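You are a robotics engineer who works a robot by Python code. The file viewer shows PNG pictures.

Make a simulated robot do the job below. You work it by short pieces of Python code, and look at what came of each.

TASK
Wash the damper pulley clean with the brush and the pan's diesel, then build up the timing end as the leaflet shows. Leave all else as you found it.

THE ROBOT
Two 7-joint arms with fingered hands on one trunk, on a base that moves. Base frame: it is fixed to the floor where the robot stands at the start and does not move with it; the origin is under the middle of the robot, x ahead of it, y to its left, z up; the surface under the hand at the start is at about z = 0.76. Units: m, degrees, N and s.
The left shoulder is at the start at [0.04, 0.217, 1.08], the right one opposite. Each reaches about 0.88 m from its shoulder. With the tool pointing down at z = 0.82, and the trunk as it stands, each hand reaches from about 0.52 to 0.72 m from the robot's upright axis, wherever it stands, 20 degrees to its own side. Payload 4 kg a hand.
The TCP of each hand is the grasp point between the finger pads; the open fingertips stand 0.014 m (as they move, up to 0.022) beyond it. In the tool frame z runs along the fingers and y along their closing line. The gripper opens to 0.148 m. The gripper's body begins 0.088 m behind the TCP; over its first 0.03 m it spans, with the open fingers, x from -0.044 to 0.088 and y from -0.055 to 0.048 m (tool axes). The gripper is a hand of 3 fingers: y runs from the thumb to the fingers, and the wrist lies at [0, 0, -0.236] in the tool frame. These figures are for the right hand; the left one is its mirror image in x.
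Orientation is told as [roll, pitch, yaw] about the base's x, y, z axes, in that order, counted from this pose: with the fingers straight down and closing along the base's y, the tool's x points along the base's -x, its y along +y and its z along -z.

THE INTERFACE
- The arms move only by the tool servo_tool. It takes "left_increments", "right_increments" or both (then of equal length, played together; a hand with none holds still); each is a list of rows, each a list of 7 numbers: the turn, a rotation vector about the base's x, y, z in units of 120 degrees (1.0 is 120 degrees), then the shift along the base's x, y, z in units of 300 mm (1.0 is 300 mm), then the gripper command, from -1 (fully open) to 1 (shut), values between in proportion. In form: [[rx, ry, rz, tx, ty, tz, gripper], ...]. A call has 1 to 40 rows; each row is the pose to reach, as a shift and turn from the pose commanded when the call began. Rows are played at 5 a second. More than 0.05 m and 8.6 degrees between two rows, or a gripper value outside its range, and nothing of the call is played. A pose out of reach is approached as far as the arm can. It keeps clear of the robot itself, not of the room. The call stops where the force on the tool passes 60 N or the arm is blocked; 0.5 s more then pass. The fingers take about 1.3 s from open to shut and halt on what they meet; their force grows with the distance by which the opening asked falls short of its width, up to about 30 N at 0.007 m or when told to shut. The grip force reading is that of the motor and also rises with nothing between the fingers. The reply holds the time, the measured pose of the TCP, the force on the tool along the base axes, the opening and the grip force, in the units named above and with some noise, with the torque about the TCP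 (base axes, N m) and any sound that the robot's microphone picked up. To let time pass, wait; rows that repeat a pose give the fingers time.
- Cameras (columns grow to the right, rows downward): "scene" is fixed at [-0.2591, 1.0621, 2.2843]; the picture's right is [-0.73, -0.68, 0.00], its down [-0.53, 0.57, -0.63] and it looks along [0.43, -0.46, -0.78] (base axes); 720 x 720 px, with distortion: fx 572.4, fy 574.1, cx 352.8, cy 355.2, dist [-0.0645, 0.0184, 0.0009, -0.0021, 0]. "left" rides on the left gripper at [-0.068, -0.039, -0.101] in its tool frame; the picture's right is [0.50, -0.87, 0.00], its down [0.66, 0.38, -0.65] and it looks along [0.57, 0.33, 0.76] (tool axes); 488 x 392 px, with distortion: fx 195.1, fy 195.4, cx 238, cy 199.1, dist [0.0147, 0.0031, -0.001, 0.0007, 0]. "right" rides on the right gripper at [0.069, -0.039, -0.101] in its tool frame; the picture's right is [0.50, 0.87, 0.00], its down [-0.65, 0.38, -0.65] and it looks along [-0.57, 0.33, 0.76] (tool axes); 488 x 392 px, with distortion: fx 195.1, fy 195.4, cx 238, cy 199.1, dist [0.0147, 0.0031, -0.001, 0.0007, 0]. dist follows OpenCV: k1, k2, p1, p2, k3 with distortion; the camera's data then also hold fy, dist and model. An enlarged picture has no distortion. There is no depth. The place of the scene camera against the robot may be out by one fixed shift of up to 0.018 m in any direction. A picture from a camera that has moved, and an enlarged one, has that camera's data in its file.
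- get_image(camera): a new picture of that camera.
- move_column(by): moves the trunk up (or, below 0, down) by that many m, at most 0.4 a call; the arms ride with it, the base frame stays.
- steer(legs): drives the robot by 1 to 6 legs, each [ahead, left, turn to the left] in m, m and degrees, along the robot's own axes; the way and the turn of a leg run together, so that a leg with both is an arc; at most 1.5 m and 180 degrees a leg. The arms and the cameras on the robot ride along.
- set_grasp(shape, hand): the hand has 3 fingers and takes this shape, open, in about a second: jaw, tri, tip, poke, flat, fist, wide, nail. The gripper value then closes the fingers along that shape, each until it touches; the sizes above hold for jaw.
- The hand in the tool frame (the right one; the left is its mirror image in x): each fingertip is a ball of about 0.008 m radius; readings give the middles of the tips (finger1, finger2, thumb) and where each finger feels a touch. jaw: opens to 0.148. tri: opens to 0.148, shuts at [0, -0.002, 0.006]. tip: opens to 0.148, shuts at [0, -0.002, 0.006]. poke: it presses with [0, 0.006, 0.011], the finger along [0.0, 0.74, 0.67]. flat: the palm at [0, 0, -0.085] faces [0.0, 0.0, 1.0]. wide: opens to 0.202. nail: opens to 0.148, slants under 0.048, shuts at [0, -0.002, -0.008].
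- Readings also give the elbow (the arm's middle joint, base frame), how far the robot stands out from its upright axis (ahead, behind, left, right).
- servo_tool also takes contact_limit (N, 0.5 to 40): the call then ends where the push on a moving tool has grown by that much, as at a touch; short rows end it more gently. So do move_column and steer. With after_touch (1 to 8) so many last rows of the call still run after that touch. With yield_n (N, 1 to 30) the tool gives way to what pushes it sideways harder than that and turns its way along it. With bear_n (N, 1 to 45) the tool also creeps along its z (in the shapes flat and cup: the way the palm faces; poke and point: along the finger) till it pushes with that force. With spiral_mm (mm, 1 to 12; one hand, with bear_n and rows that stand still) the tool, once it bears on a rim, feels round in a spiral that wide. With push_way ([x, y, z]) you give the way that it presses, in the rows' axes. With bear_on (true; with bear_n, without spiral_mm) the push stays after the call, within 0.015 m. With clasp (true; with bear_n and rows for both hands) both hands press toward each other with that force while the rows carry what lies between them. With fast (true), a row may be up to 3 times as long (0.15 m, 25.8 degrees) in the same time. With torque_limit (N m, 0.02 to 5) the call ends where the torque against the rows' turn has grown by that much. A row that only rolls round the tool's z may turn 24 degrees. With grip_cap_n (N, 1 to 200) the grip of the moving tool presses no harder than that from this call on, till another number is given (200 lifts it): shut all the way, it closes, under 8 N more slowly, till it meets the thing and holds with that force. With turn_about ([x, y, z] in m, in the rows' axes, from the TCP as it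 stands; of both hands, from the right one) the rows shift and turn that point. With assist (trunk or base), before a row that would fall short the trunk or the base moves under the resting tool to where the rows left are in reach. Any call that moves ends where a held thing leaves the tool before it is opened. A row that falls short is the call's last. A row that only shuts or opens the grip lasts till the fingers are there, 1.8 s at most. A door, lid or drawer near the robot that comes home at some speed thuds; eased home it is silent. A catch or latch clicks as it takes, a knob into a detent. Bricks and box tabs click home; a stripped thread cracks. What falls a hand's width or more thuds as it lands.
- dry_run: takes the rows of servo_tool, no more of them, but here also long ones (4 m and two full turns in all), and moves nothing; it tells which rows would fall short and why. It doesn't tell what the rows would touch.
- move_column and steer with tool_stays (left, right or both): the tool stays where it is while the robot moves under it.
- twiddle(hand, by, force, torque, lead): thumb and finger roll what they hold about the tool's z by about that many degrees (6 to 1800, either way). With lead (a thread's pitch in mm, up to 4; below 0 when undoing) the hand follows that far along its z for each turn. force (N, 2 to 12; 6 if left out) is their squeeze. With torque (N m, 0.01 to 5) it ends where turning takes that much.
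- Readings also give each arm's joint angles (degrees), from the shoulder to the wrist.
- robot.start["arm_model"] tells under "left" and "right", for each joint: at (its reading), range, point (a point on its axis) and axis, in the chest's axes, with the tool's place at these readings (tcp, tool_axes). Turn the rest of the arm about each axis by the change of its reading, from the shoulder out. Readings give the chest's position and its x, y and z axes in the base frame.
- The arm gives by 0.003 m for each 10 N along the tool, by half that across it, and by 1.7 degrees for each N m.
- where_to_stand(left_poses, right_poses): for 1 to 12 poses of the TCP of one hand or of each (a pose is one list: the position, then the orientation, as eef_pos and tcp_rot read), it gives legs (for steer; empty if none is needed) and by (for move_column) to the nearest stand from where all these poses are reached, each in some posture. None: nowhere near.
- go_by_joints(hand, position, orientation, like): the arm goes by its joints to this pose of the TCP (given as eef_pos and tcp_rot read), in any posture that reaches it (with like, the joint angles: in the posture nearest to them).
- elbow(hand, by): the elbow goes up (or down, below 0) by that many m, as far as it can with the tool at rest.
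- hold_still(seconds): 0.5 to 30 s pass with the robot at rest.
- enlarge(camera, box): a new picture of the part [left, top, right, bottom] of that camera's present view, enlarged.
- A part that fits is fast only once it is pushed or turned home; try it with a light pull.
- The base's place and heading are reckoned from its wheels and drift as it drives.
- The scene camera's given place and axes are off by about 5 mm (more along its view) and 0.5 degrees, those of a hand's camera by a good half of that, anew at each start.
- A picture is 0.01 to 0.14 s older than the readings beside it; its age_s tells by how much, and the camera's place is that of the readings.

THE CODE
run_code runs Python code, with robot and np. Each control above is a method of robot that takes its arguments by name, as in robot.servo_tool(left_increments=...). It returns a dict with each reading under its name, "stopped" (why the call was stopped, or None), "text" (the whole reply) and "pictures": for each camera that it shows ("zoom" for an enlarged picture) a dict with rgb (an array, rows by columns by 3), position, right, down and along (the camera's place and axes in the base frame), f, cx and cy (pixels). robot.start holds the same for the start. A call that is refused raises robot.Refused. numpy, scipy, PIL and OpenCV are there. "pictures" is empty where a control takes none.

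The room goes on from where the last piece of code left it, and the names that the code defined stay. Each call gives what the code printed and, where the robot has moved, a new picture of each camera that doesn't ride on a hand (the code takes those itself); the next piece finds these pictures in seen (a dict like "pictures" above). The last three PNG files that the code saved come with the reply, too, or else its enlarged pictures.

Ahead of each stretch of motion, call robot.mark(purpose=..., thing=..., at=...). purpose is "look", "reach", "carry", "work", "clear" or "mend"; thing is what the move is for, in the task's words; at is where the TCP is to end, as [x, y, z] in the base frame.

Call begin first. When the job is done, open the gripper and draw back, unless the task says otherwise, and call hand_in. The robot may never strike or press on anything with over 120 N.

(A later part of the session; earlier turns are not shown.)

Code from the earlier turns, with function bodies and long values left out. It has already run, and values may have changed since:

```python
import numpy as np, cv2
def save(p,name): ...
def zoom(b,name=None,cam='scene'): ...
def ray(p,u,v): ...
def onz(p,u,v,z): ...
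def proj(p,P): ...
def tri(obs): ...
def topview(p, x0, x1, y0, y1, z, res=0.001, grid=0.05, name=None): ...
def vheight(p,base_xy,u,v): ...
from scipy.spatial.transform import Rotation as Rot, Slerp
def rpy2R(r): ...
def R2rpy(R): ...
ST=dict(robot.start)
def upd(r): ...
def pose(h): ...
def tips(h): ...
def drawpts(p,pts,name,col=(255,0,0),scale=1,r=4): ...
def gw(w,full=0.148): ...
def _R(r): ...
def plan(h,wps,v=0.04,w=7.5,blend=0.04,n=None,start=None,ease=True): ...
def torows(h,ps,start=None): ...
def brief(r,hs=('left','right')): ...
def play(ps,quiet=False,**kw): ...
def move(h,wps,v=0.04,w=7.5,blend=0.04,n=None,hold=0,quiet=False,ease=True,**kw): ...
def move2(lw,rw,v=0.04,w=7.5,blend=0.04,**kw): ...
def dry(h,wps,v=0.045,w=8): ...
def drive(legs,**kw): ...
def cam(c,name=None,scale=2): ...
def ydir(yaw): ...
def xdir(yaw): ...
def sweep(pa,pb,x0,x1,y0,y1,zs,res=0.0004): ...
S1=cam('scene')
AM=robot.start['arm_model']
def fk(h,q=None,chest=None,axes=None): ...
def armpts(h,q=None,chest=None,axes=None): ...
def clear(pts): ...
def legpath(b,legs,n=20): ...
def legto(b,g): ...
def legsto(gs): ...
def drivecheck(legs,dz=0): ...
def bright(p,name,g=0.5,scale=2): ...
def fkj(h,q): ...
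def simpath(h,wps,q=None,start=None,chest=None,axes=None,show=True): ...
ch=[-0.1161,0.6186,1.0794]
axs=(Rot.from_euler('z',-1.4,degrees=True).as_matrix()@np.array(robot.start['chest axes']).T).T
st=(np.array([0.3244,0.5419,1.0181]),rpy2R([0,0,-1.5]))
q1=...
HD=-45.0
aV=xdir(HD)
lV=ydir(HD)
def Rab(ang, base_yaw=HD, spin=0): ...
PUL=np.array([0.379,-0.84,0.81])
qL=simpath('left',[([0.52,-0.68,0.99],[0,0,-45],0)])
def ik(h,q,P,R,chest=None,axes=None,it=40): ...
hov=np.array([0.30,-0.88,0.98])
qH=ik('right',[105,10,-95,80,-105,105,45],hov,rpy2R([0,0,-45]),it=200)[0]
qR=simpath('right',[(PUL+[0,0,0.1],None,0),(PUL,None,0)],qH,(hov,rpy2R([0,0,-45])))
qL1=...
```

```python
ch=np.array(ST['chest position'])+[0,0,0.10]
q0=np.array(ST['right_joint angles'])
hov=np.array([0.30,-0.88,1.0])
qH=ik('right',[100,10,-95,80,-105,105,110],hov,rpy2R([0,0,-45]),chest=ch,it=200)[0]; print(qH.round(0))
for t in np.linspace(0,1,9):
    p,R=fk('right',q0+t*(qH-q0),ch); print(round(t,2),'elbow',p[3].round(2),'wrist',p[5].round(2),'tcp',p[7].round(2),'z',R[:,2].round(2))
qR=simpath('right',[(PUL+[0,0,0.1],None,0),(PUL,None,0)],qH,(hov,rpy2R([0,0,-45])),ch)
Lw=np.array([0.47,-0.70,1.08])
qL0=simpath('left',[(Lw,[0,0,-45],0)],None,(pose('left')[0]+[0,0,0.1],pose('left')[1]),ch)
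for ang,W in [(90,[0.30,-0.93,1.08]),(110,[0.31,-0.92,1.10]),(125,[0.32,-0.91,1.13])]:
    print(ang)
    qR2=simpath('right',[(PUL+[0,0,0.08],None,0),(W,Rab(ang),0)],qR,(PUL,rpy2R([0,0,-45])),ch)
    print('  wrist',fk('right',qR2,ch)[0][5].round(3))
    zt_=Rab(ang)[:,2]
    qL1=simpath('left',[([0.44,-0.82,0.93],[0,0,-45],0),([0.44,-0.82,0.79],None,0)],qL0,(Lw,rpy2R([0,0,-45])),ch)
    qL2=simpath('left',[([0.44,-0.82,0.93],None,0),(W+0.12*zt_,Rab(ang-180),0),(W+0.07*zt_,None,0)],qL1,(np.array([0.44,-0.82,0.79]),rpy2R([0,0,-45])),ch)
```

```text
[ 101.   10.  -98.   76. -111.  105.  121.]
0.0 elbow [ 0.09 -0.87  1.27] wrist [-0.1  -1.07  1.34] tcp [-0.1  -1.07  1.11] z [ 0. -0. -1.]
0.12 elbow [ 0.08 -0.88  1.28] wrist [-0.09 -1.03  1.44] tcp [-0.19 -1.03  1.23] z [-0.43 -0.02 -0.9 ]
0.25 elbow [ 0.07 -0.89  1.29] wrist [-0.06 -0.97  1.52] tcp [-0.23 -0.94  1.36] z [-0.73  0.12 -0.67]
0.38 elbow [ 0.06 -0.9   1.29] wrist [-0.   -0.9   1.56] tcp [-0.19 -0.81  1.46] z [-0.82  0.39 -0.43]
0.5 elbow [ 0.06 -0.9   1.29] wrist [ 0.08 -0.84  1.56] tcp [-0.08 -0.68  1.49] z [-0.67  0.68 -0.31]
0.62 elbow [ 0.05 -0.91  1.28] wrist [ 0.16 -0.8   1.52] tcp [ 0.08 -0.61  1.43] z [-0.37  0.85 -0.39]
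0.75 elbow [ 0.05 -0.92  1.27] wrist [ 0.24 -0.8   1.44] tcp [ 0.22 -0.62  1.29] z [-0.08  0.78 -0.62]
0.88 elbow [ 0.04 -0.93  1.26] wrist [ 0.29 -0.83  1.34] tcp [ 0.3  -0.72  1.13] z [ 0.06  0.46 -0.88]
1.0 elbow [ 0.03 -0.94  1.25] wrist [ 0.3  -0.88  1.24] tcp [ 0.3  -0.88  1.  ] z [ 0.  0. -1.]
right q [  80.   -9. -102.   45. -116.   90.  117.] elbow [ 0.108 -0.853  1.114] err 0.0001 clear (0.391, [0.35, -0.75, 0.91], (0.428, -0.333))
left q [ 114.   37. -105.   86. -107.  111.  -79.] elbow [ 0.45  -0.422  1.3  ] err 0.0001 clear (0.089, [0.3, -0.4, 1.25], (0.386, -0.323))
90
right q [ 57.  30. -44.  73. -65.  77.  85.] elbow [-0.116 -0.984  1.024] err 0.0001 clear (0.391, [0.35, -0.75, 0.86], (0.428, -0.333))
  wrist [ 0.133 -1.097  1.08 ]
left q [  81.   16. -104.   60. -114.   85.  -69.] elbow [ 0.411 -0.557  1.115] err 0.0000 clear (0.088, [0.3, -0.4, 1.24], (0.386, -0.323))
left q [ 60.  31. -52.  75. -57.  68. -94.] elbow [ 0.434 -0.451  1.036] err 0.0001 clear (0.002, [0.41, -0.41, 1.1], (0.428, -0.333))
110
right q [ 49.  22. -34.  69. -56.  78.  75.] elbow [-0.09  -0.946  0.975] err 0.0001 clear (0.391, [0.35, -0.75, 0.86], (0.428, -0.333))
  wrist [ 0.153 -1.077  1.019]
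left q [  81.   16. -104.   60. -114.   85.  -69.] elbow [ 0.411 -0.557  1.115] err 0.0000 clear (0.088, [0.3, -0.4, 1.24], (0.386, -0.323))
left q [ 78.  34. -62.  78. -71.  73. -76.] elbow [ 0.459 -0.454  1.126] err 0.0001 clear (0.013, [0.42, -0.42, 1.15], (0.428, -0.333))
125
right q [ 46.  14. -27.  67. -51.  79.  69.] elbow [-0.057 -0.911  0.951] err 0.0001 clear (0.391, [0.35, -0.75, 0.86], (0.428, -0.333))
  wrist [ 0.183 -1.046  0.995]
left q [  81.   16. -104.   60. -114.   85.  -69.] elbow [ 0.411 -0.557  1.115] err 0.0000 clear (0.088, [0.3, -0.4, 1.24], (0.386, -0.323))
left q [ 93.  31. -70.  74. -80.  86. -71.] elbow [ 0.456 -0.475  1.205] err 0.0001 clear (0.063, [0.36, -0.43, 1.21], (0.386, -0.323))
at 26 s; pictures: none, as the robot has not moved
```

```python
robot.mark(purpose='reach',thing='damper pulley',at=[0.379,-0.84,0.81])
r=upd(robot.move_column(by=0.10)); brief(r)
rw=[([0.03,-0.98,1.12],[0,0,-45],None)]
simpath('right',rw); simpath('left',[(Lw,[0,0,-45],None)])
d=dry('right',rw)
if 'every row' in d['text']:
    r=move2([(Lw,[0,0,-45],None)],rw)
    print(ST['left_elbow'],ST['right_elbow'],ST['right_joint angles'])
    try:
        r=upd(robot.go_by_joints(hand='right',position=[0.28,-0.90,1.03],orientation=[0,0,-45],like=[103,12,-97,78,-110,107,120])); brief(r)
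    except robot.Refused as e: print('refused',e)
    print(ST['right_elbow'],ST['right_joint angles'])
```

```text
t=28.0 stop=None
 left P=[0.3077, -0.7383, 1.0568] rot=[-0.1, 0.2, -44.0] F=[-0.6, 0.3, -0.8] T=[-0.02, 0.0, -0.01] w=0.0389 gf=24.7
 right P=[-0.0932, -1.0725, 1.1031] rot=[0.1, 0.0, -45.4] F=[0.2, 0.7, 1.1] T=[0.0, -0.02, 0.01] w=0.1478 gf=0.1
 | left_touch: [[-0.0041, 0.0091, -0.0004], [0.0036, 0.0088, 0.0003], [0.0003, -0.0273, 0.0046]]
right q [ 95. -23.  62. 103.   3. 164. -69.] elbow [ 0.127 -0.826  1.224] err 0.0613 clear (0.499, [0.13, -0.83, 1.21], (0.386, -0.323))
left q [ 115.   37. -106.   86. -107.  111.  -80.] elbow [ 0.45  -0.422  1.3  ] err 0.0001 clear (0.089, [0.3, -0.4, 1.25], (0.386, -0.323))
dry: right hand would fall short: row 5 (row 5: the arm would meet the robot's body; short by 0.01 m and 0.0 degrees; another posture of the arm reaches the last pose; with assist the robot looks for a place from which the rows are in reach)
right fingertips at the last pose, as now bent (base frame): [[0.008, -0.9, 1.115], [0.108, -1.0, 1.115], [-0.029, -1.037, 1.115]]
at 28 s; pictures: scene
```

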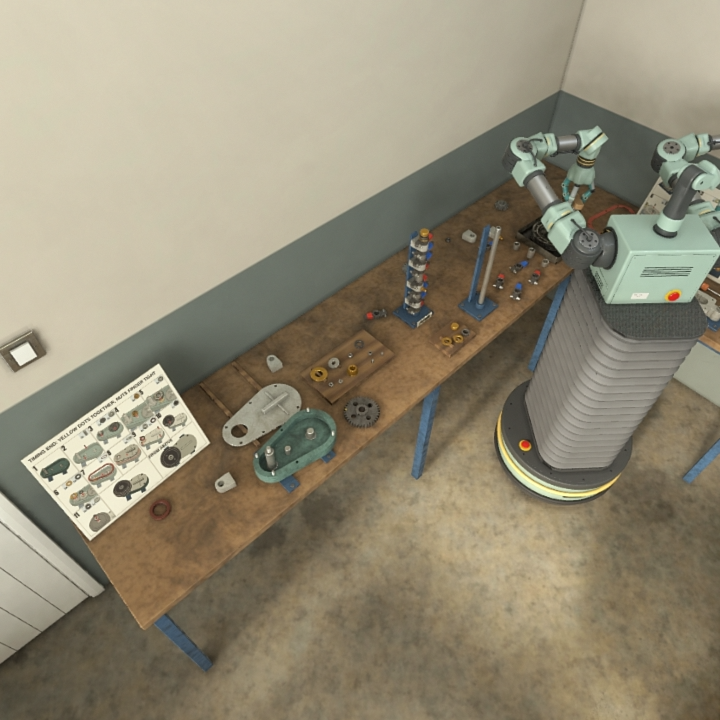

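```python
Bc=onz(S1,626,233,0.76); print(Bc)
for z in (0.95,1.0,1.05): print(onz(S1,667,165,z))
r=move('left',[(Lw,[0,0,-45],None)])
print(ST['left_elbow'])
```

```text
[ 0.18103956 -1.12558438  0.76      ]
[ 0.19843518 -1.41307855  0.95      ]
[ 0.18129004 -1.3203266   1.        ]
[ 0.1641449  -1.22757465  1.05      ]
t=30.1 stop=None
 left P=[0.4718, -0.6982, 1.0776] rot=[-0.3, -0.1, -44.8] F=[-0.5, -0.7, 0.7] T=[0.03, 0.0, 0.01] w=0.0389 gf=25.4
 | left_touch: [[-0.0037, 0.0092, 0.0003], [0.0038, 0.0086, -0.0001], [0.0002, -0.0283, 0.0048]]
 | left joints allow a turn about the tool's z of: [90.0, -280.0]
[0.4493, -0.4179, 1.3025]
at 30 s; pictures: scene
```

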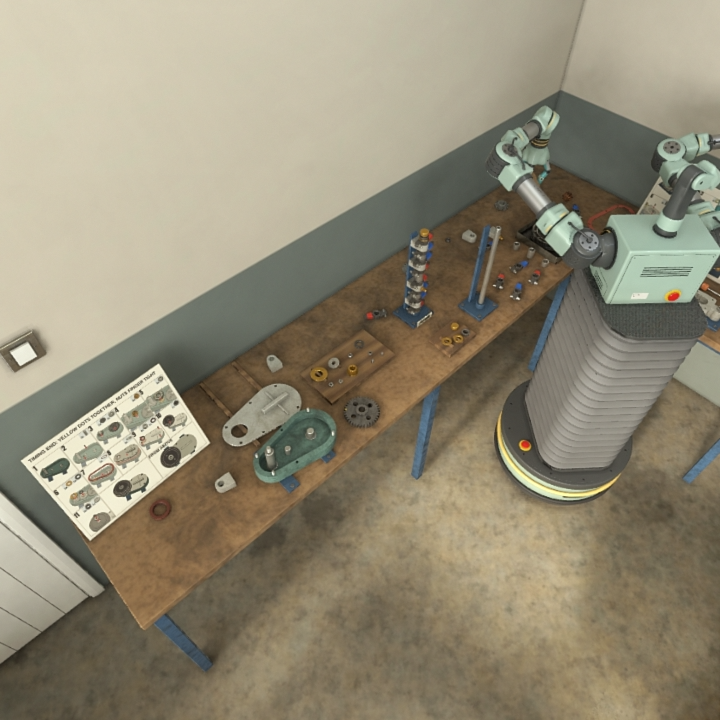

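```python
try:
    r=upd(robot.go_by_joints(hand='right',position=[0.27,-0.90,1.06],orientation=[0,0,-45],like=[108,12,-97,78,-108,110,118])); brief(r)
except robot.Refused as e: print('refused',e)
print(ST['right_elbow'],ST['right_joint angles'])
```

```text
refused it found no way there; nothing moved
[0.0873, -0.8725, 1.2713] [103.3, -13.5, 75.7, 104.1, 26.0, 129.9, -51.1]
at 30 s; pictures: scene
```

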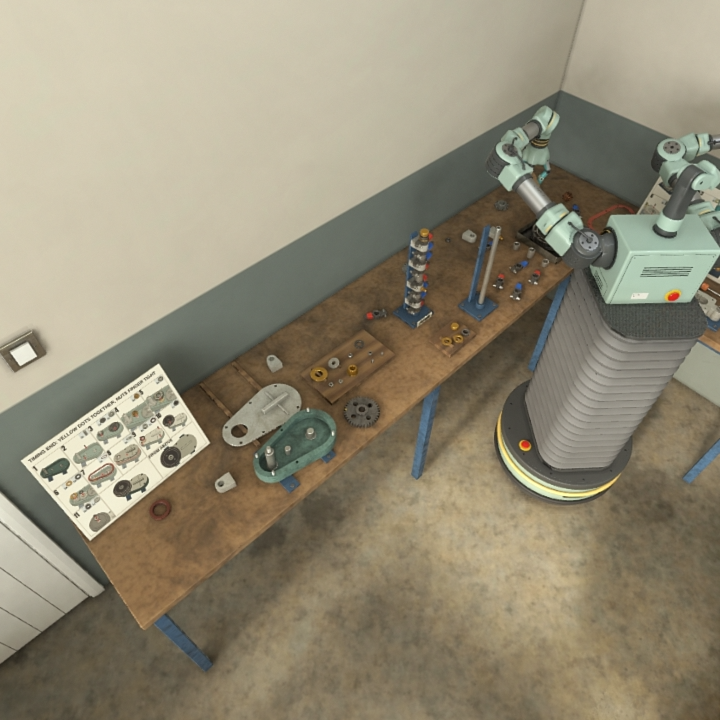

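```python
import time
def rod(a,t):
    K=np.array([[0,-a[2],a[1]],[a[2],0,-a[0]],[-a[1],a[0],0]]); return np.eye(3)+np.sin(t)*K+(1-np.cos(t))*K@K
_M={h:(np.array(AM[h]['point']),np.array(AM[h]['axis'])/np.linalg.norm(AM[h]['axis'],axis=1)[:,None],np.array(AM[h]['at']),np.array(AM[h]['tcp']),np.array(AM[h]['tool_axes']).T) for h in AM}
def fkj(h,q,full=False):
    pt,ax,at,tcp,ta=_M[h]; R=np.eye(3); t=np.zeros(3); ps=np.zeros((7,3)); As=np.zeros((7,3)); d=np.radians(np.asarray(q)-at)
    for i in range(7):
        ps[i]=R@pt[i]+t; As[i]=R@ax[i]; Rj=rod(ax[i],d[i]); t=t+R@(pt[i]-Rj@pt[i]); R=R@Rj
    P=R@tcp+t
    if full: return np.vstack([ps,P]),R@ta
    return P,R@ta,np.vstack([np.cross(As,P-ps).T,As.T])
def fk(h,q=None,chest=None,axes=None):
    p,R=fkj(h,ST[h+'_joint angles'] if q is None else q,True)
    C=np.array(ST['chest position'] if chest is None else chest); A=np.array(ST['chest axes'] if axes is None else axes).T
    return p@A.T+C,A@R
lim=np.array(AM['right']['range'])
def evalpath(wps,verbose=False):
    q=np.array(ST['right_joint angles'],float); ps=plan('right',wps,v=0.045,w=8,ease=False); pen=0; dq=0
    for P,R,g in ps:
        q0=q; q,ep,er=ik('right',q,P,R,it=6); dq+=np.abs(q-q0).max()
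        pen+=ep*100+max(0,np.abs(q-q0).max()-16)*0.3
        pen+=np.maximum(0,8-np.minimum(q-lim[:,0],lim[:,1]-q)).sum()*0.3
        p,_=fk('right',q)
        pen+=max(0,0.93-p[3][2])*100+max(0,0.95-p[5][2])*100+max(0,-1.17-P[1])*100+max(0,-1.17-p[5][1])*100+max(0,0.99-P[2])*100
        pen+=max(0,0.25-np.linalg.norm(P-Lw))*100
        if verbose: print(q.round(0),p[3].round(2),P.round(2),R[:,2].round(2),round(ep,4))
        if pen>60: return 999,q
    return pen+len(ps)+dq*0.03+max(0,q[2]+80)*0.5,q
rng=np.random.default_rng(0)
def mk(x):
    Rv=Rot.from_rotvec(np.radians(x[3:6])).as_matrix()@rpy2R([0,0,-45])
    Rv2=Rot.from_rotvec(np.radians(x[9:12])).as_matrix()@rpy2R([0,0,-45])
    return [(x[:3],Rv,None),(x[6:9],Rv2,None),([0.33,-0.87,0.99],[0,0,x[12]],None)]
best=[];t0=time.time()
while time.time()-t0<40:
    x=np.r_[rng.uniform([0,-1.15,1.0],[0.35,-0.85,1.35]),rng.normal(0,45,3),rng.uniform([0.1,-1.1,1.0],[0.4,-0.85,1.3]),rng.normal(0,45,3),rng.uniform(-100,30)]
    c,q=evalpath(mk(x)); best.append((c,x))
best.sort(key=lambda a:a[0]); print(len(best),[round(b[0],1) for b in best[:8]])
```

```text
2413 [np.float64(95.5), np.float64(98.7), np.float64(102.2), np.float64(196.6), 999, 999, 999, 999]
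at 30 s; pictures: none, as the robot has not moved
```

```python
pop=best[:4]; sig=np.r_[[0.03]*3,[10]*3,[0.03]*3,[10]*3,10]
t0=time.time()
while time.time()-t0<50:
    for i in range(len(pop)):
        x=pop[i][1]+sig*rng.normal(size=13)*rng.choice([0.3,1,1.5])*(rng.random(13)<0.6)
        c,q=evalpath(mk(x))
        if c<pop[i][0]: pop[i]=(c,x)
pop.sort(key=lambda a:a[0]); print([round(b[0],1) for b in pop]); print(pop[0][1].round(2))
evalpath(mk(pop[0][1]),True)
```

```text
[np.float64(58.8), np.float64(64.9), np.float64(70.1), np.float64(191.3)]
[  0.12  -1.18   1.26 -32.87 -13.39 -32.69   0.41  -1.12   1.11 -47.72
 -14.7   57.46  37.54]
[102. -16.  72. 101.  29. 135. -43.] [ 0.1  -0.86  1.27] [-0.06 -1.09  1.13] [ 0.03 -0.09 -1.  ] 0.0
[101. -17.  66.  98.  32. 139. -35.] [ 0.1  -0.85  1.26] [-0.02 -1.11  1.15] [ 0.06 -0.19 -0.98] 0.0
[ 99. -18.  60.  94.  36. 143. -26.] [ 0.11 -0.85  1.25] [ 0.01 -1.12  1.18] [ 0.07 -0.28 -0.96] 0.0
[ 96. -17.  52.  89.  40. 147. -16.] [ 0.11 -0.85  1.24] [ 0.04 -1.14  1.2 ] [ 0.08 -0.37 -0.92] 0.0
[ 93. -15.  42.  83.  46. 151.  -5.] [ 0.11 -0.86  1.22] [ 0.08 -1.15  1.22] [ 0.07 -0.46 -0.88] 0.0
[ 91. -11.  30.  77.  54. 155.   8.] [ 0.1  -0.88  1.21] [ 0.11 -1.17  1.24] [ 0.06 -0.55 -0.84] 0.0
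[ 88.  -9.  22.  75.  63. 155.  12.] [ 0.09 -0.89  1.2 ] [ 0.14 -1.17  1.25] [ 0.08 -0.59 -0.8 ] 0.0001
[ 85. -10.  18.  76.  70. 153.  10.] [ 0.09 -0.89  1.18] [ 0.17 -1.17  1.23] [ 0.12 -0.61 -0.78] 0.0
[ 82. -10.  14.  78.  78. 151.  10.] [ 0.09 -0.88  1.16] [ 0.19 -1.16  1.22] [ 0.16 -0.63 -0.76] 0.0
[ 79.  -9.  11.  78.  86. 148.  10.] [ 0.09 -0.88  1.14] [ 0.22 -1.16  1.21] [ 0.21 -0.64 -0.74] 0.0
[ 77.  -9.   8.  78.  95. 143.  11.] [ 0.09 -0.88  1.13] [ 0.24 -1.15  1.19] [ 0.26 -0.64 -0.72] 0.0
[ 75. -10.   6.  77. 103. 136.  12.] [ 0.09 -0.88  1.12] [ 0.27 -1.15  1.18] [ 0.31 -0.63 -0.71] 0.0
[ 74. -11.   5.  76. 110. 130.  11.] [ 0.1  -0.87  1.11] [ 0.29 -1.14  1.17] [ 0.36 -0.62 -0.7 ] 0.0
[ 73. -12.   5.  74. 116. 123.  10.] [ 0.1  -0.86  1.1 ] [ 0.32 -1.14  1.15] [ 0.41 -0.61 -0.69] 0.0
[ 72. -12.   5.  71. 122. 117.   8.] [ 0.1  -0.86  1.1 ] [ 0.35 -1.13  1.14] [ 0.45 -0.58 -0.68] 0.0
[ 72. -13.   5.  67. 128. 110.   5.] [ 0.1  -0.85  1.1 ] [ 0.37 -1.12  1.13] [ 0.49 -0.55 -0.67] 0.0
[ 72. -14.   5.  62. 133. 105.   2.] [ 0.11 -0.85  1.1 ] [ 0.4  -1.12  1.12] [ 0.53 -0.52 -0.67] 0.0
[ 72. -14.   4.  62. 134. 109.  -4.] [ 0.11 -0.85  1.1 ] [ 0.4 -1.1  1.1] [ 0.52 -0.46 -0.72] 0.0
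[ 71. -14.  -1.  65. 130. 123. -11.] [ 0.11 -0.85  1.09] [ 0.39 -1.06  1.08] [ 0.46 -0.38 -0.8 ] 0.0
[ 70. -13.  -7.  67. 126. 138. -19.] [ 0.1  -0.85  1.09] [ 0.38 -1.02  1.06] [ 0.39 -0.3  -0.87] 0.0
[ 69. -10. -16.  68. 123. 155. -26.] [ 0.1  -0.86  1.08] [ 0.37 -0.98  1.05] [ 0.3  -0.22 -0.93] 0.0
[ 72.  -4. -32.  69. 138. 163. -22.] [ 0.08 -0.88  1.09] [ 0.35 -0.95  1.03] [ 0.21 -0.14 -0.97] 0.0
[ 75.  -1. -44.  69. 155. 163. -13.] [ 0.07 -0.9   1.1 ] [ 0.34 -0.91  1.01] [ 0.11 -0.07 -0.99] 0.0
[ 76.  -2. -51.  68. 164. 164. -11.] [ 0.08 -0.89  1.11] [ 0.33 -0.87  0.99] [ 0.  0. -1.] 0.0019
at 30 s; pictures: none, as the robot has not moved
```

```python
def evalpath(wps,verbose=False):
    q=np.array(ST['right_joint angles'],float); ps=plan('right',wps,v=0.045,w=8,ease=False); pen=0; dq=0
    for P,R,g in ps:
        q0=q; q,ep,er=ik('right',q,P,R,it=6); dq+=np.abs(q-q0).max()
        pen+=ep*100+max(0,np.abs(q-q0).max()-14)*0.3
        pen+=np.maximum(0,np.array([8,6,8,20,15,15,15])-np.minimum(q-lim[:,0],lim[:,1]-q)).sum()*0.3+max(0,25-q[5])*0.3
        p,_=fk('right',q)
        pen+=max(0,0.93-p[3][2])*100+max(0,0.95-p[5][2])*100+max(0,-1.15-P[1])*100+max(0,-1.15-p[5][1])*100+max(0,0.97-P[2])*100
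        pen+=max(0,0.23-np.linalg.norm(P-Lw))*100
        if verbose: print(q.round(0),p[3].round(2),P.round(2),R[:,2].round(2),round(ep,4))
        if pen>300: return 999,q
    return pen+len(ps)+dq*0.03+max(0,q[2]+80)*0.5+max(0,q[4]+90)*0.3,q
def mk(x):
    Rv=Rot.from_rotvec(np.radians(x[3:6])).as_matrix()@rpy2R([0,0,-45])
    Rv2=Rot.from_rotvec(np.radians(x[9:12])).as_matrix()@rpy2R([0,0,-45])
    return [(x[:3],Rv,None),(x[6:9],Rv2,None),([0.32,-0.88,0.98],[0,0,x[12]],None)]
def q2x(q):
    p,R=fk('right',q); return np.r_[p[7],np.degrees(Rot.from_matrix(R@rpy2R([0,0,-45]).T).as_rotvec())]
q0=np.array(ST['right_joint angles'])
cand=[];t0=time.time()
while time.time()-t0<15:
    qa=np.array([70,-5,25,90,0,100,0])+rng.normal(size=7)*[10,8,15,15,20,25,35]
    qb=np.array([65,10,-40,80,-60,90,60])+rng.normal(size=7)*[10,8,15,15,20,25,35]
    x=np.r_[q2x(qa),q2x(qb),rng.uniform(-60,30)]; cand.append((evalpath(mk(x))[0],x))
cand.sort(key=lambda a:a[0]); pop=cand[:4]; print([round(b[0],1) for b in pop])
t0=time.time()
while time.time()-t0<60:
    for i in range(len(pop)):
        x=pop[i][1]+sig*rng.normal(size=13)*rng.choice([0.3,1,1.5])*(rng.random(13)<0.6)
        c,q=evalpath(mk(x))
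        if c<pop[i][0]: pop[i]=(c,x)
pop.sort(key=lambda a:a[0]); print([round(b[0],1) for b in pop]); print(pop[0][1].round(2))
evalpath(mk(pop[0][1]),True)
```

```text
[np.float64(51.6), np.float64(52.2), np.float64(52.7), np.float64(52.8)]
[np.float64(43.6), np.float64(45.4), np.float64(46.5), np.float64(50.5)]
[  -0.31   -1.09    1.38   -2.67   78.42  -31.71    0.17   -0.7     1.38
   29.93 -128.13  112.54   72.53]
[102. -13.  71. 100.  22. 129. -47.] [ 0.09 -0.87  1.27] [-0.11 -1.07  1.13] [-0.13 -0.   -0.99] 0.0
[102. -12.  68.  97.  18. 128. -43.] [ 0.09 -0.88  1.27] [-0.13 -1.08  1.15] [-0.26  0.01 -0.97] 0.0
[102. -11.  64.  93.  14. 127. -40.] [ 0.08 -0.88  1.27] [-0.15 -1.08  1.18] [-0.38  0.02 -0.93] 0.0
[101. -10.  61.  90.  10. 126. -37.] [ 0.08 -0.89  1.26] [-0.17 -1.08  1.21] [-0.49  0.04 -0.87] 0.0
[100.  -7.  57.  86.   7. 124. -35.] [ 0.07 -0.9   1.26] [-0.19 -1.08  1.23] [-0.6   0.06 -0.8 ] 0.0
[ 99.  -5.  54.  83.   4. 122. -32.] [ 0.06 -0.91  1.26] [-0.22 -1.08  1.26] [-0.69  0.09 -0.72] 0.0
[ 98.  -2.  51.  80.   2. 120. -30.] [ 0.05 -0.93  1.25] [-0.24 -1.08  1.28] [-0.77  0.13 -0.62] 0.0
[ 97.   1.  47.  77.   1. 118. -27.] [ 0.03 -0.94  1.24] [-0.26 -1.09  1.31] [-0.84  0.17 -0.52] 0.0
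[ 95.   5.  44.  75.   1. 115. -25.] [ 0.02 -0.95  1.24] [-0.28 -1.09  1.33] [-0.89  0.21 -0.41] 0.0
[ 94.   8.  41.  72.   1. 112. -22.] [ 0.   -0.97  1.23] [-0.3  -1.09  1.36] [-0.92  0.25 -0.29] 0.0
[ 91.   9.  38.  73.  -1. 110. -19.] [-0.   -0.97  1.21] [-0.29 -1.08  1.37] [-0.93  0.3  -0.19] 0.0
[ 87.   7.  34.  77.  -6. 112. -17.] [ 0.01 -0.96  1.19] [-0.26 -1.05  1.38] [-0.93  0.36 -0.11] 0.0
[ 84.   5.  31.  80. -12. 114. -15.] [ 0.03 -0.95  1.17] [-0.23 -1.02  1.38] [-0.91  0.42 -0.04] 0.0
[ 80.   2.  28.  82. -18. 117. -14.] [ 0.04 -0.94  1.14] [-0.19 -0.99  1.38] [-0.88  0.48  0.03] 0.0
[ 77.   1.  24.  84. -25. 120. -13.] [ 0.04 -0.93  1.13] [-0.16 -0.96  1.38] [-0.84  0.54  0.09] 0.0
[ 75.  -0.  21.  85. -32. 122. -12.] [ 0.05 -0.93  1.11] [-0.12 -0.94  1.38] [-0.79  0.6   0.14] 0.0
[ 73.  -1.  17.  86. -39. 124. -12.] [ 0.05 -0.92  1.1 ] [-0.09 -0.91  1.38] [-0.73  0.66  0.18] 0.0
[ 71.  -2.  13.  87. -46. 125. -12.] [ 0.06 -0.91  1.09] [-0.05 -0.88  1.38] [-0.66  0.72  0.21] 0.0
[ 70.  -2.   9.  88. -52. 124. -11.] [ 0.06 -0.91  1.08] [-0.02 -0.85  1.38] [-0.59  0.78  0.23] 0.0
[ 70.  -2.   5.  88. -57. 123.  -9.] [ 0.06 -0.91  1.08] [ 0.02 -0.82  1.38] [-0.51  0.83  0.24] 0.0
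[ 69.  -2.   1.  89. -61. 120.  -7.] [ 0.06 -0.91  1.08] [ 0.05 -0.79  1.38] [-0.42  0.87  0.24] 0.0
[ 70.  -2.  -4.  89. -65. 116.  -3.] [ 0.06 -0.9   1.08] [ 0.09 -0.77  1.38] [-0.34  0.91  0.23] 0.0
[ 71.  -3.  -8.  89. -69. 112.   1.] [ 0.07 -0.9   1.09] [ 0.12 -0.74  1.38] [-0.25  0.95  0.2 ] 0.0
[ 72.  -3. -11.  89. -73. 108.   6.] [ 0.07 -0.9   1.1 ] [ 0.15 -0.71  1.38] [-0.17  0.97  0.17] 0.0
[ 74.  -1. -15.  87. -76. 110.   6.] [ 0.06 -0.91  1.1 ] [ 0.17 -0.71  1.37] [-0.1   0.99  0.08] 0.0
[ 75.   3. -20.  85. -80. 116.   1.] [ 0.05 -0.93  1.11] [ 0.19 -0.72  1.34] [-0.05  1.   -0.04] 0.0
[ 77.   7. -25.  83. -84. 120.  -4.] [ 0.03 -0.94  1.12] [ 0.2  -0.73  1.31] [-0.01  0.99 -0.16] 0.0
[ 79.  11. -30.  81. -88. 124.  -9.] [ 0.02 -0.96  1.13] [ 0.21 -0.75  1.28] [ 0.03  0.96 -0.28] 0.0
[ 81.  13. -36.  80. -93. 126. -12.] [ 0.01 -0.97  1.15] [ 0.22 -0.76  1.25] [ 0.06  0.91 -0.4 ] 0.0
[ 83.  15. -41.  79. -97. 128. -15.] [-0.   -0.97  1.16] [ 0.23 -0.77  1.22] [ 0.09  0.85 -0.51] 0.0
[  84.   16.  -47.   79. -102.  128.  -17.] [-0.01 -0.98  1.17] [ 0.24 -0.79  1.19] [ 0.1   0.78 -0.62] 0.0
[  86.   17.  -52.   78. -107.  128.  -17.] [-0.01 -0.98  1.17] [ 0.25 -0.8   1.16] [ 0.11  0.69 -0.71] 0.0
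[  87.   17.  -57.   78. -111.  128.  -17.] [-0.   -0.97  1.18] [ 0.26 -0.81  1.13] [ 0.11  0.59 -0.8 ] 0.0
[  88.   16.  -61.   78. -116.  126.  -16.] [ 0.   -0.97  1.18] [ 0.28 -0.83  1.1 ] [ 0.11  0.48 -0.87] 0.0
[  89.   15.  -66.   77. -121.  125.  -14.] [ 0.01 -0.97  1.18] [ 0.29 -0.84  1.07] [ 0.09  0.37 -0.92] 0.0
[  89.   13.  -71.   76. -126.  124.  -12.] [ 0.02 -0.96  1.18] [ 0.3  -0.85  1.04] [ 0.07  0.25 -0.97] 0.0
[  89.   10.  -76.   74. -131.  123.   -9.] [ 0.03 -0.95  1.18] [ 0.31 -0.87  1.01] [ 0.04  0.12 -0.99] 0.0
[  89.    7.  -80.   70. -136.  122.   -7.] [ 0.05 -0.93  1.18] [ 0.32 -0.88  0.98] [-0. -0. -1.] 0.0
at 30 s; pictures: none, as the robot has not moved
```

```python
def Rt(fwd=0,left=0,yaw=-45):
    return Rot.from_rotvec(-lV*np.radians(fwd)+aV*np.radians(left)).as_matrix()@rpy2R([0,0,yaw])
def show(wps,h='right',q=None,start=None):
    q=np.array(ST[h+'_joint angles'] if q is None else q,float)
    for P,R,g in plan(h,wps,v=0.04,w=7.5,ease=False,start=start):
        q,ep,er=ik(h,q,P,R,it=10); p,_=fk(h,q)
        print(q.round(0),p[3].round(2),P.round(2),R[:,2].round(2),round(ep,4))
    return q
for fwd,left in [(20,0),(30,20),(35,-15)]:
    zt_=Rt(fwd,left)[:,2]
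    wp=[(np.array([0.10,-1.12,1.22])+0.236*Rt(fwd*0.6,0)[:,2],Rt(fwd*0.6,0),None),(np.array([0.26,-1.02,1.17])+0.236*zt_,Rt(fwd,left),None),([0.379,-0.84,0.91],[0,0,-45],None)]
    print(fwd,left); q=simpath('right',wp); d=dry('right',wp)
```

```text
20 0
right q [ 62. -23. -19.  53. 118. 158.  53.] elbow [ 0.125 -0.776  1.048] err 0.0001 clear (0.391, [0.35, -0.75, 0.95], (0.428, -0.333))
dry: every row is in reach
right fingertips at the last pose, as now bent (base frame): [[0.357, -0.76, 0.906], [0.457, -0.86, 0.906], [0.32, -0.897, 0.906]]
30 20
right q [ 62. -22. -20.  53. 120. 158.  54.] elbow [ 0.124 -0.778  1.048] err 0.0000 clear (0.391, [0.35, -0.75, 0.95], (0.428, -0.333))
dry: every row is in reach
right fingertips at the last pose, as now bent (base frame): [[0.357, -0.76, 0.906], [0.457, -0.86, 0.906], [0.32, -0.897, 0.906]]
35 -15
right q [ 62. -23. -19.  53. 118. 158.  53.] elbow [ 0.125 -0.776  1.048] err 0.0001 clear (0.391, [0.35, -0.75, 0.95], (0.428, -0.333))
dry: every row is in reach
right fingertips at the last pose, as now bent (base frame): [[0.357, -0.76, 0.906], [0.457, -0.86, 0.906], [0.32, -0.897, 0.906]]
at 30 s; pictures: scene
```

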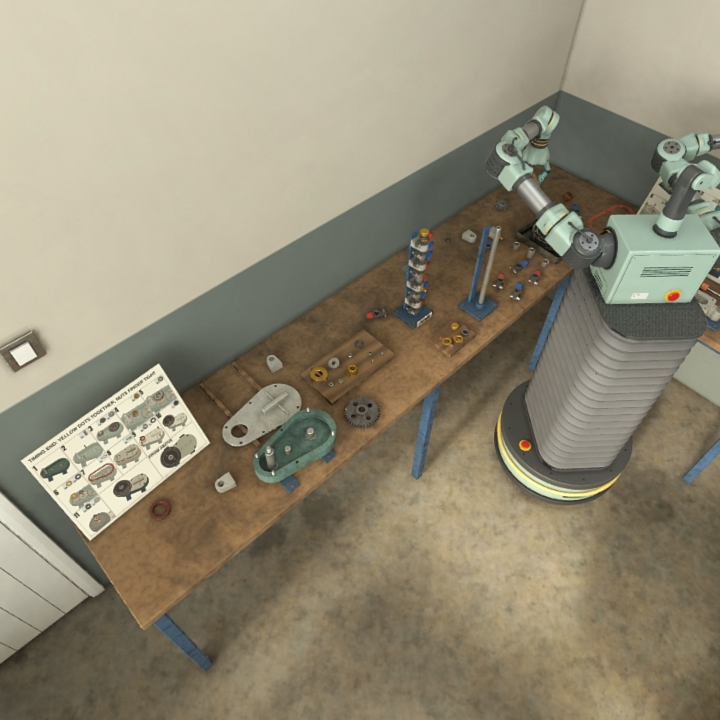

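```python
B0=np.array([-0.075,-0.48,0])
def evalpath(wps,verbose=False):
    q=np.array(ST['right_joint angles'],float); ps=plan('right',wps,v=0.045,w=8,ease=False); pen=0; dq=0
    for P,R,g in ps:
        q0=q; q,ep,er=ik('right',q,P,R,it=6); dq+=np.abs(q-q0).max()
        pen+=ep*100+max(0,np.abs(q-q0).max()-18)*0.3
        pen+=np.maximum(0,np.array([8,5,8,15,15,15,15])-np.minimum(q-lim[:,0],lim[:,1]-q)).sum()*0.3
        p,_=fk('right',q)
        pen+=max(0,0.93-p[3][2])*100+max(0,0.95-p[5][2])*100+max(0,-1.17-P[1])*100+max(0,-1.17-p[5][1])*100+max(0,0.97-P[2])*100
        pen+=max(0,0.25-np.linalg.norm((P-Lw)[:2]))*100+max(0,0.40-(P-B0)@aV)*100+max(0,P[0]-0.58)*100
        if verbose: print(q.round(0),p[3].round(2),P.round(2),R[:,2].round(2),round(ep,4))
        if pen>300: return 999,q
    return pen+len(ps)+dq*0.03+max(0,q[2]+70)*0.5+(max(0,q[4]+90)*0.3 if q[5]>0 else 0)+(max(0,abs(q[4])-135)*0.5),q
def mk(x):
    Rv=Rot.from_rotvec(np.radians(x[3:6])).as_matrix()@rpy2R([0,0,-45])
    Rv2=Rot.from_rotvec(np.radians(x[9:12])).as_matrix()@rpy2R([0,0,-45])
    return [(x[:3],Rv,None),(x[6:9],Rv2,None),([0.30,-0.89,0.98],[0,0,x[12]],None)]
print('neg branch',[ik('right',[100,10,-95,78,q5,-110,q7],np.array([0.30,-0.89,0.98]),rpy2R([0,0,-45]),it=300)[0].round(0) for q5,q7 in [(120,0),(150,-60),(-150,-60)]])
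cand=[];t0=time.time()
while time.time()-t0<20:
    qa=np.array([75,-12,35,75,20,40,0])+rng.normal(size=7)*[10,6,15,15,30,25,40]
    s=rng.choice([-1,1])
    qb=np.array([65,0,-20,70,-60 if s>0 else 90,s*35,0])+rng.normal(size=7)*[10,8,15,15,30,20,50]
    x=np.r_[q2x(qa),q2x(qb),rng.uniform(-90,30)]; cand.append((evalpath(mk(x))[0],x))
cand.sort(key=lambda a:a[0]); pop=cand[:5]; print([round(b[0],1) for b in pop])
t0=time.time()
while time.time()-t0<70:
    for i in range(len(pop)):
        x=pop[i][1]+sig*rng.normal(size=13)*rng.choice([0.3,1,1.5])*(rng.random(13)<0.6)
        c,q=evalpath(mk(x))
        if c<pop[i][0]: pop[i]=(c,x)
pop.sort(key=lambda a:a[0]); print([(round(b[0],1),evalpath(mk(b[1]))[1].round(0)) for b in pop]); print(pop[0][1].round(2))
evalpath(mk(pop[0][1]),True)
```

```text
neg branch [array([  97.,   11.,  -95.,   75.,  131., -107.,    8.]), array([ 107.,    8., -114.,   75.,  139.,  -89.,   -4.]), array([  95.,  -23., -146.,    2., -164., -116.,  -28.])]
[np.float64(56.9), np.float64(58.2), np.float64(61.7), np.float64(62.3), np.float64(62.6)]
[(np.float64(49.7), array([  98.,   11.,  -96.,   75., -115.,  105.,   53.])), (np.float64(52.1), array([ 100.,   11., -101.,   75.,  133., -101.,   42.])), (np.float64(52.7), array([ 102.,   10., -104.,   75.,  135.,  -98.,   33.])), (np.float64(54.1), array([  96.,   11.,  -93.,   75.,  131., -108.,    2.])), (np.float64(56.3), array([ 102.,   10., -103.,   75.,  134.,  -99.,   45.]))]
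[  -0.13   -1.11    1.36  -14.56  121.71  -22.34    0.35   -0.93    1.51
   24.31 -119.66   45.85   22.56]
[100. -15.  71. 100.  24. 129. -46.] [ 0.1  -0.87  1.25] [-0.1  -1.07  1.12] [-0.13 -0.01 -0.99] 0.0
[ 98. -16.  67.  97.  21. 129. -42.] [ 0.1  -0.86  1.24] [-0.1  -1.08  1.14] [-0.27 -0.02 -0.96] 0.0
[ 96. -17.  63.  94.  17. 128. -38.] [ 0.11 -0.86  1.23] [-0.1  -1.08  1.15] [-0.4  -0.03 -0.92] 0.0
[ 94. -18.  60.  90.  14. 127. -34.] [ 0.11 -0.86  1.22] [-0.1  -1.08  1.17] [-0.52 -0.03 -0.86] 0.0
[ 93. -18.  57.  86.  11. 126. -31.] [ 0.11 -0.86  1.21] [-0.11 -1.08  1.18] [-0.63 -0.03 -0.78] 0.0
[ 91. -17.  54.  83.   7. 125. -28.] [ 0.11 -0.86  1.2 ] [-0.11 -1.09  1.2 ] [-0.73 -0.03 -0.69] 0.0
[ 89. -17.  51.  80.   4. 124. -25.] [ 0.11 -0.86  1.19] [-0.11 -1.09  1.22] [-0.81 -0.02 -0.58] 0.0
[ 87. -16.  49.  77.   1. 123. -23.] [ 0.11 -0.87  1.18] [-0.11 -1.09  1.23] [-0.88 -0.01 -0.47] 0.0
[ 84. -14.  46.  75.  -2. 121. -21.] [ 0.1  -0.87  1.17] [-0.12 -1.09  1.25] [-0.94  0.01 -0.34] 0.0
[ 82. -13.  43.  73.  -4. 119. -19.] [ 0.1  -0.88  1.15] [-0.12 -1.1   1.27] [-0.98  0.03 -0.21] 0.0
[ 80. -11.  41.  72.  -6. 116. -16.] [ 0.09 -0.89  1.14] [-0.12 -1.1   1.28] [-1.    0.05 -0.08] 0.0
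[ 77.  -9.  38.  71.  -8. 113. -14.] [ 0.08 -0.89  1.12] [-0.12 -1.1   1.3 ] [-1.    0.08  0.05] 0.0
[ 75.  -6.  35.  71.  -9. 109. -12.] [ 0.07 -0.9   1.11] [-0.13 -1.1   1.32] [-0.98  0.1   0.18] 0.0
[ 72.  -3.  33.  71.  -9. 105.  -9.] [ 0.06 -0.91  1.09] [-0.13 -1.11  1.33] [-0.94  0.13  0.31] 0.0
[ 70.  -0.  30.  71.  -9. 101.  -6.] [ 0.04 -0.92  1.08] [-0.13 -1.11  1.35] [-0.89  0.16  0.43] 0.0
[ 68.   2.  28.  71. -12.  99.  -3.] [ 0.03 -0.93  1.07] [-0.12 -1.1   1.36] [-0.82  0.19  0.54] 0.0
[ 67.   3.  24.  69. -17. 100.  -3.] [ 0.02 -0.93  1.06] [-0.09 -1.09  1.37] [-0.74  0.24  0.63] 0.0
[ 66.   4.  20.  67. -22. 101.  -2.] [ 0.02 -0.93  1.06] [-0.05 -1.08  1.39] [-0.64  0.29  0.71] 0.0
[ 66.   5.  16.  66. -27. 102.  -2.] [ 0.02 -0.94  1.06] [-0.02 -1.07  1.4 ] [-0.54  0.34  0.77] 0.0
[ 66.   6.  12.  64. -31. 101.  -1.] [ 0.01 -0.94  1.06] [ 0.02 -1.05  1.41] [-0.43  0.39  0.82] 0.0
[ 67.   7.   9.  63. -34.  99.   0.] [ 0.01 -0.94  1.07] [ 0.06 -1.04  1.42] [-0.31  0.43  0.84] 0.0
[ 68.   8.   5.  61. -37.  97.   2.] [ 0.01 -0.95  1.07] [ 0.09 -1.03  1.43] [-0.19  0.48  0.86] 0.0
[ 70.   9.   1.  60. -40.  93.   5.] [ 0.   -0.95  1.09] [ 0.13 -1.02  1.44] [-0.07  0.52  0.85] 0.0
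[ 72.  10.  -3.  59. -43.  90.   9.] [ 0.   -0.96  1.1 ] [ 0.16 -1.    1.45] [0.05 0.56 0.83] 0.0
[ 75.  11.  -7.  57. -46.  86.  13.] [ 0.   -0.96  1.12] [ 0.2  -0.99  1.47] [0.17 0.59 0.79] 0.0
[ 79.  12. -12.  55. -49.  83.  17.] [ 0.01 -0.97  1.14] [ 0.23 -0.98  1.48] [0.28 0.62 0.73] 0.0
[ 84.  12. -17.  51. -52.  81.  21.] [ 0.01 -0.97  1.17] [ 0.27 -0.96  1.49] [0.39 0.65 0.66] 0.0
[ 89.  11. -22.  45. -56.  80.  25.] [ 0.02 -0.96  1.2 ] [ 0.31 -0.95  1.5 ] [0.48 0.66 0.57] 0.0001
[ 95.   9. -27.  39. -59.  81.  28.] [ 0.02 -0.95  1.24] [ 0.34 -0.94  1.51] [0.57 0.67 0.47] 0.0001
[ 97.  10. -32.  36. -63.  84.  29.] [ 0.02 -0.95  1.25] [ 0.35 -0.93  1.49] [0.62 0.7  0.35] 0.0
[ 96.  13. -36.  41. -66.  87.  31.] [ 0.   -0.96  1.24] [ 0.35 -0.93  1.45] [0.65 0.72 0.22] 0.0
[ 96.  16. -40.  45. -70.  89.  32.] [-0.01 -0.97  1.24] [ 0.34 -0.93  1.42] [0.67 0.74 0.09] 0.0
[ 95.  19. -44.  49. -73.  92.  33.] [-0.02 -0.98  1.23] [ 0.34 -0.92  1.38] [ 0.68  0.73 -0.05] 0.0
[ 95.  21. -49.  53. -76.  94.  34.] [-0.03 -0.99  1.23] [ 0.34 -0.92  1.34] [ 0.67  0.72 -0.19] 0.0
[ 96.  22. -53.  57. -80.  96.  35.] [-0.04 -0.99  1.23] [ 0.33 -0.92  1.31] [ 0.65  0.69 -0.32] 0.0
[ 96.  23. -57.  60. -83.  97.  36.] [-0.04 -0.99  1.23] [ 0.33 -0.91  1.27] [ 0.61  0.65 -0.45] 0.0
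[ 96.  24. -62.  64. -87.  98.  37.] [-0.05 -0.99  1.23] [ 0.32 -0.91  1.23] [ 0.57  0.6  -0.57] 0.0
[ 97.  24. -66.  67. -91.  99.  39.] [-0.05 -0.99  1.23] [ 0.32 -0.91  1.2 ] [ 0.51  0.53 -0.68] 0.0
[ 98.  24. -71.  70. -95. 100.  41.] [-0.04 -0.99  1.24] [ 0.32 -0.9   1.16] [ 0.44  0.46 -0.77] 0.0
[ 98.  23. -76.  73. -99. 101.  43.] [-0.04 -0.99  1.24] [ 0.31 -0.9   1.13] [ 0.37  0.38 -0.85] 0.0
[  98.   21.  -81.   75. -103.  102.   46.] [-0.03 -0.98  1.24] [ 0.31 -0.9   1.09] [ 0.28  0.29 -0.92] 0.0
[  98.   18.  -86.   76. -107.  103.   48.] [-0.01 -0.97  1.23] [ 0.31 -0.9   1.05] [ 0.19  0.19 -0.96] 0.0
[  98.   15.  -91.   76. -111.  104.   50.] [ 0.01 -0.96  1.23] [ 0.3  -0.89  1.02] [ 0.1   0.1  -0.99] 0.0
[  98.   11.  -96.   75. -115.  105.   53.] [ 0.03 -0.95  1.23] [ 0.3  -0.89  0.98] [-0. -0. -1.] 0.0
at 30 s; pictures: none, as the robot has not moved
```

```python
for k in (1,3):
    print(pop[k][1].round(2)); c,q=evalpath(mk(pop[k][1]),k==1); print(c,q.round(0))
qN=ik('right',[97,11,-95,75,131,-107,8],np.array([0.30,-0.89,0.98]),rpy2R([0,0,-45]))[0]
qR=simpath('right',[(PUL+[0,0,0.1],None,0),(PUL,None,0)],qN,(np.array([0.30,-0.89,0.98]),rpy2R([0,0,-45])))
for ang,W in [(90,[0.30,-0.93,1.08]),(125,[0.32,-0.91,1.13])]:
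    qR2=simpath('right',[(PUL+[0,0,0.08],None,0),(W,Rab(ang),0)],qR,(PUL,rpy2R([0,0,-45])))
```

```text
[-7.0000e-02 -1.1700e+00  1.1300e+00 -2.3680e+01  5.1050e+01  1.2900e+00
  4.2000e-01 -1.1300e+00  1.2900e+00  9.5110e+01 -1.1154e+02 -6.4920e+01
 -8.3010e+01]
[ 98. -15.  70. 101.  29. 129. -47.] [ 0.1  -0.87  1.24] [-0.09 -1.09  1.11] [-0.13 -0.06 -0.99] 0.0
[ 93. -16.  64.  99.  31. 127. -42.] [ 0.11 -0.86  1.21] [-0.09 -1.1   1.11] [-0.25 -0.12 -0.96] 0.0
[ 88. -17.  58.  96.  33. 125. -38.] [ 0.11 -0.86  1.19] [-0.08 -1.11  1.12] [-0.37 -0.17 -0.91] 0.0
[ 84. -17.  53.  93.  34. 122. -33.] [ 0.11 -0.86  1.16] [-0.08 -1.13  1.12] [-0.48 -0.23 -0.85] 0.0
[ 79. -16.  47.  90.  36. 120. -29.] [ 0.11 -0.86  1.13] [-0.08 -1.14  1.12] [-0.58 -0.27 -0.77] 0.0
[ 75. -15.  42.  87.  37. 117. -24.] [ 0.1  -0.86  1.11] [-0.08 -1.15  1.13] [-0.67 -0.32 -0.67] 0.0
[ 72. -14.  37.  84.  37. 115. -19.] [ 0.1  -0.86  1.09] [-0.07 -1.16  1.13] [-0.75 -0.36 -0.56] 0.0
[ 68. -15.  32.  83.  38. 112. -16.] [ 0.1  -0.85  1.07] [-0.05 -1.17  1.14] [-0.78 -0.44 -0.45] 0.0
[ 65. -17.  27.  83.  38. 108. -14.] [ 0.1  -0.84  1.05] [-0.02 -1.16  1.15] [-0.79 -0.51 -0.34] 0.0
[ 62. -17.  22.  81.  39. 105. -11.] [ 0.1  -0.83  1.04] [ 0.   -1.16  1.16] [-0.78 -0.58 -0.23] 0.0
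[ 59. -17.  17.  80.  39. 102.  -9.] [ 0.1  -0.82  1.02] [ 0.03 -1.16  1.17] [-0.76 -0.64 -0.11] 0.0
[ 56. -17.  13.  79.  40.  98.  -7.] [ 0.09 -0.81  1.01] [ 0.06 -1.16  1.17] [-0.72 -0.69  0.01] 0.0
[ 54. -16.   8.  78.  41.  94.  -5.] [ 0.08 -0.81  1.  ] [ 0.08 -1.16  1.18] [-0.66 -0.74  0.12] 0.0
[ 52. -15.   4.  76.  41.  90.  -3.] [ 0.08 -0.81  0.99] [ 0.11 -1.15  1.19] [-0.59 -0.77  0.23] 0.0
[ 51. -14.   0.  75.  43.  85.  -1.] [ 0.07 -0.81  0.98] [ 0.14 -1.15  1.2 ] [-0.51 -0.79  0.34] 0.0
[ 50. -12.  -3.  74.  44.  80.   0.] [ 0.06 -0.82  0.97] [ 0.16 -1.15  1.21] [-0.41 -0.8   0.43] 0.0
[ 49. -10.  -7.  74.  46.  75.   2.] [ 0.05 -0.82  0.97] [ 0.19 -1.15  1.22] [-0.31 -0.8   0.52] 0.0
[ 49.  -8. -10.  73.  48.  69.   3.] [ 0.05 -0.83  0.96] [ 0.22 -1.15  1.22] [-0.19 -0.79  0.59] 0.0
[ 49.  -6. -13.  72.  50.  63.   4.] [ 0.04 -0.84  0.96] [ 0.24 -1.15  1.23] [-0.07 -0.76  0.65] 0.0
[ 50.  -3. -16.  72.  53.  57.   6.] [ 0.03 -0.85  0.97] [ 0.27 -1.14  1.24] [ 0.05 -0.72  0.69] 0.0
[ 51.  -1. -19.  71.  56.  50.   8.] [ 0.02 -0.87  0.97] [ 0.29 -1.14  1.25] [ 0.17 -0.68  0.72] 0.0
[ 53.   2. -22.  69.  58.  43.  10.] [ 0.02 -0.88  0.98] [ 0.32 -1.14  1.26] [ 0.3  -0.62  0.73] 0.0
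[ 55.   4. -25.  67.  61.  37.  13.] [ 0.01 -0.9   1.  ] [ 0.35 -1.14  1.27] [ 0.41 -0.56  0.72] 0.0
[ 59.   7. -29.  64.  62.  31.  18.] [ 0.01 -0.92  1.02] [ 0.37 -1.14  1.27] [ 0.53 -0.48  0.7 ] 0.0001
[ 64.  10. -36.  60.  62.  26.  25.] [ 0.01 -0.94  1.04] [ 0.4  -1.13  1.28] [ 0.63 -0.41  0.66] 0.0
[ 67.  13. -42.  60.  62.  21.  31.] [-0.01 -0.95  1.06] [ 0.41 -1.13  1.28] [ 0.73 -0.33  0.6 ] 0.0001
[ 66.  17. -42.  66.  65.  11.  32.] [-0.03 -0.96  1.06] [ 0.41 -1.12  1.27] [ 0.81 -0.27  0.52] 0.0
[ 65.  21. -43.  72.  69.   2.  33.] [-0.05 -0.97  1.05] [ 0.4  -1.1   1.25] [ 0.88 -0.2   0.43] 0.0001
[ 65.  26. -46.  77.  72.  -5.  34.] [-0.07 -0.99  1.06] [ 0.4  -1.09  1.23] [ 0.93 -0.14  0.33] 0.0
[ 68.  30. -52.  80.  77. -10.  35.] [-0.1  -1.    1.08] [ 0.39 -1.08  1.22] [ 0.97 -0.09  0.22] 0.0
[ 72.  34. -58.  83.  83. -15.  34.] [-0.11 -1.01  1.1 ] [ 0.39 -1.06  1.2 ] [ 0.99 -0.03  0.1 ] 0.0001
[ 75.  36. -62.  85.  90. -22.  32.] [-0.12 -1.02  1.11] [ 0.38 -1.05  1.18] [ 1.    0.02 -0.02] 0.0
[ 78.  37. -65.  86.  95. -29.  31.] [-0.13 -1.02  1.13] [ 0.37 -1.04  1.17] [ 0.99  0.06 -0.14] 0.0
[ 80.  38. -68.  87.  99. -37.  31.] [-0.13 -1.02  1.14] [ 0.37 -1.02  1.15] [ 0.96  0.1  -0.27] 0.0
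[ 83.  38. -71.  88. 103. -44.  32.] [-0.13 -1.02  1.15] [ 0.36 -1.01  1.13] [ 0.91  0.12 -0.39] 0.0
[ 86.  37. -74.  88. 106. -52.  33.] [-0.12 -1.02  1.17] [ 0.35 -1.    1.12] [ 0.85  0.14 -0.5 ] 0.0
[ 89.  35. -77.  87. 110. -59.  34.] [-0.11 -1.02  1.18] [ 0.35 -0.98  1.1 ] [ 0.78  0.16 -0.61] 0.0
[ 92.  33. -80.  87. 113. -66.  35.] [-0.1  -1.02  1.19] [ 0.34 -0.97  1.08] [ 0.69  0.16 -0.71] 0.0
[ 94.  31. -83.  86. 116. -72.  36.] [-0.08 -1.01  1.21] [ 0.33 -0.96  1.06] [ 0.59  0.15 -0.79] 0.0
[ 96.  28. -87.  84. 119. -79.  38.] [-0.06 -1.    1.22] [ 0.33 -0.94  1.05] [ 0.48  0.14 -0.87] 0.0
[ 98.  24. -90.  83. 123. -85.  39.] [-0.04 -0.99  1.23] [ 0.32 -0.93  1.03] [ 0.37  0.11 -0.92] 0.0
[ 99.  20. -94.  81. 126. -90.  40.] [-0.02 -0.98  1.23] [ 0.31 -0.92  1.01] [ 0.25  0.08 -0.97] 0.0
[100.  16. -97.  78. 130. -96.  41.] [ 0.   -0.96  1.24] [ 0.31 -0.9   1.  ] [ 0.12  0.05 -0.99] 0.0
[ 100.   11. -101.   75.  133. -101.   42.] [ 0.03 -0.95  1.24] [ 0.3  -0.89  0.98] [ 0.  0. -1.] 0.0
52.12468946468931 [ 100.   11. -101.   75.  133. -101.   42.]
[  -0.17   -1.15    1.4   -17.27  115.55   23.58    0.14   -1.17    1.42
  -23.69 -138.06  -12.02  -38.14]
54.10048969256654 [  96.   11.  -93.   75.  131. -108.    2.]
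right q [ 78.  -8. -96.  45. 113. -94.  -8.] elbow [ 0.106 -0.854  1.104] err 0.0001 clear (0.391, [0.35, -0.75, 0.91], (0.428, -0.333))
right q [ 57.  30. -43.  73. 158. -77. -51.] elbow [-0.115 -0.983  1.021] err 0.0000 clear (0.391, [0.35, -0.75, 0.86], (0.428, -0.333))
right q [ 44.   8. -16.  67. 164. -84. -57.] elbow [-0.039 -0.888  0.937] err 0.0000 clear (0.391, [0.35, -0.75, 0.86], (0.428, -0.333))
at 30 s; pictures: none, as the robot has not moved
```

```python
x=pop[0][1].copy()
wp=mk(x); wp[-1]=([0.345,-0.865,0.93],[0,0,20],gw(0.09))
wp.insert(2,([0.31,-0.895,1.06],Rot.from_rotvec(aV*np.radians(15)).as_matrix()@rpy2R([0,0,21]),None))
q=simpath('right',wp)
ps=plan('right',wp,v=0.047,w=8.2); print(len(ps))
d=dry('right',wp)
```

```text
right q [  92.    2.  -98.   64. -116.  101.   55.] elbow [ 0.071 -0.913  1.191] err 0.0001 clear (0.429, [0.4, -0.8, 0.97], (0.428, -0.333))
46
dry: right hand would fall short: row 20 (row 20: joint 6 at its end (1 is at the shoulder); short by 0.042 m and 315.0 degrees; another posture of the arm reaches the last pose; with assist the robot looks for a place from which the rows are in reach)
right fingertips at the last pose, as now bent (base frame): [[0.263, -0.85, 0.926], [0.397, -0.801, 0.926], [0.372, -0.941, 0.926]]
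at 30 s; pictures: scene
```

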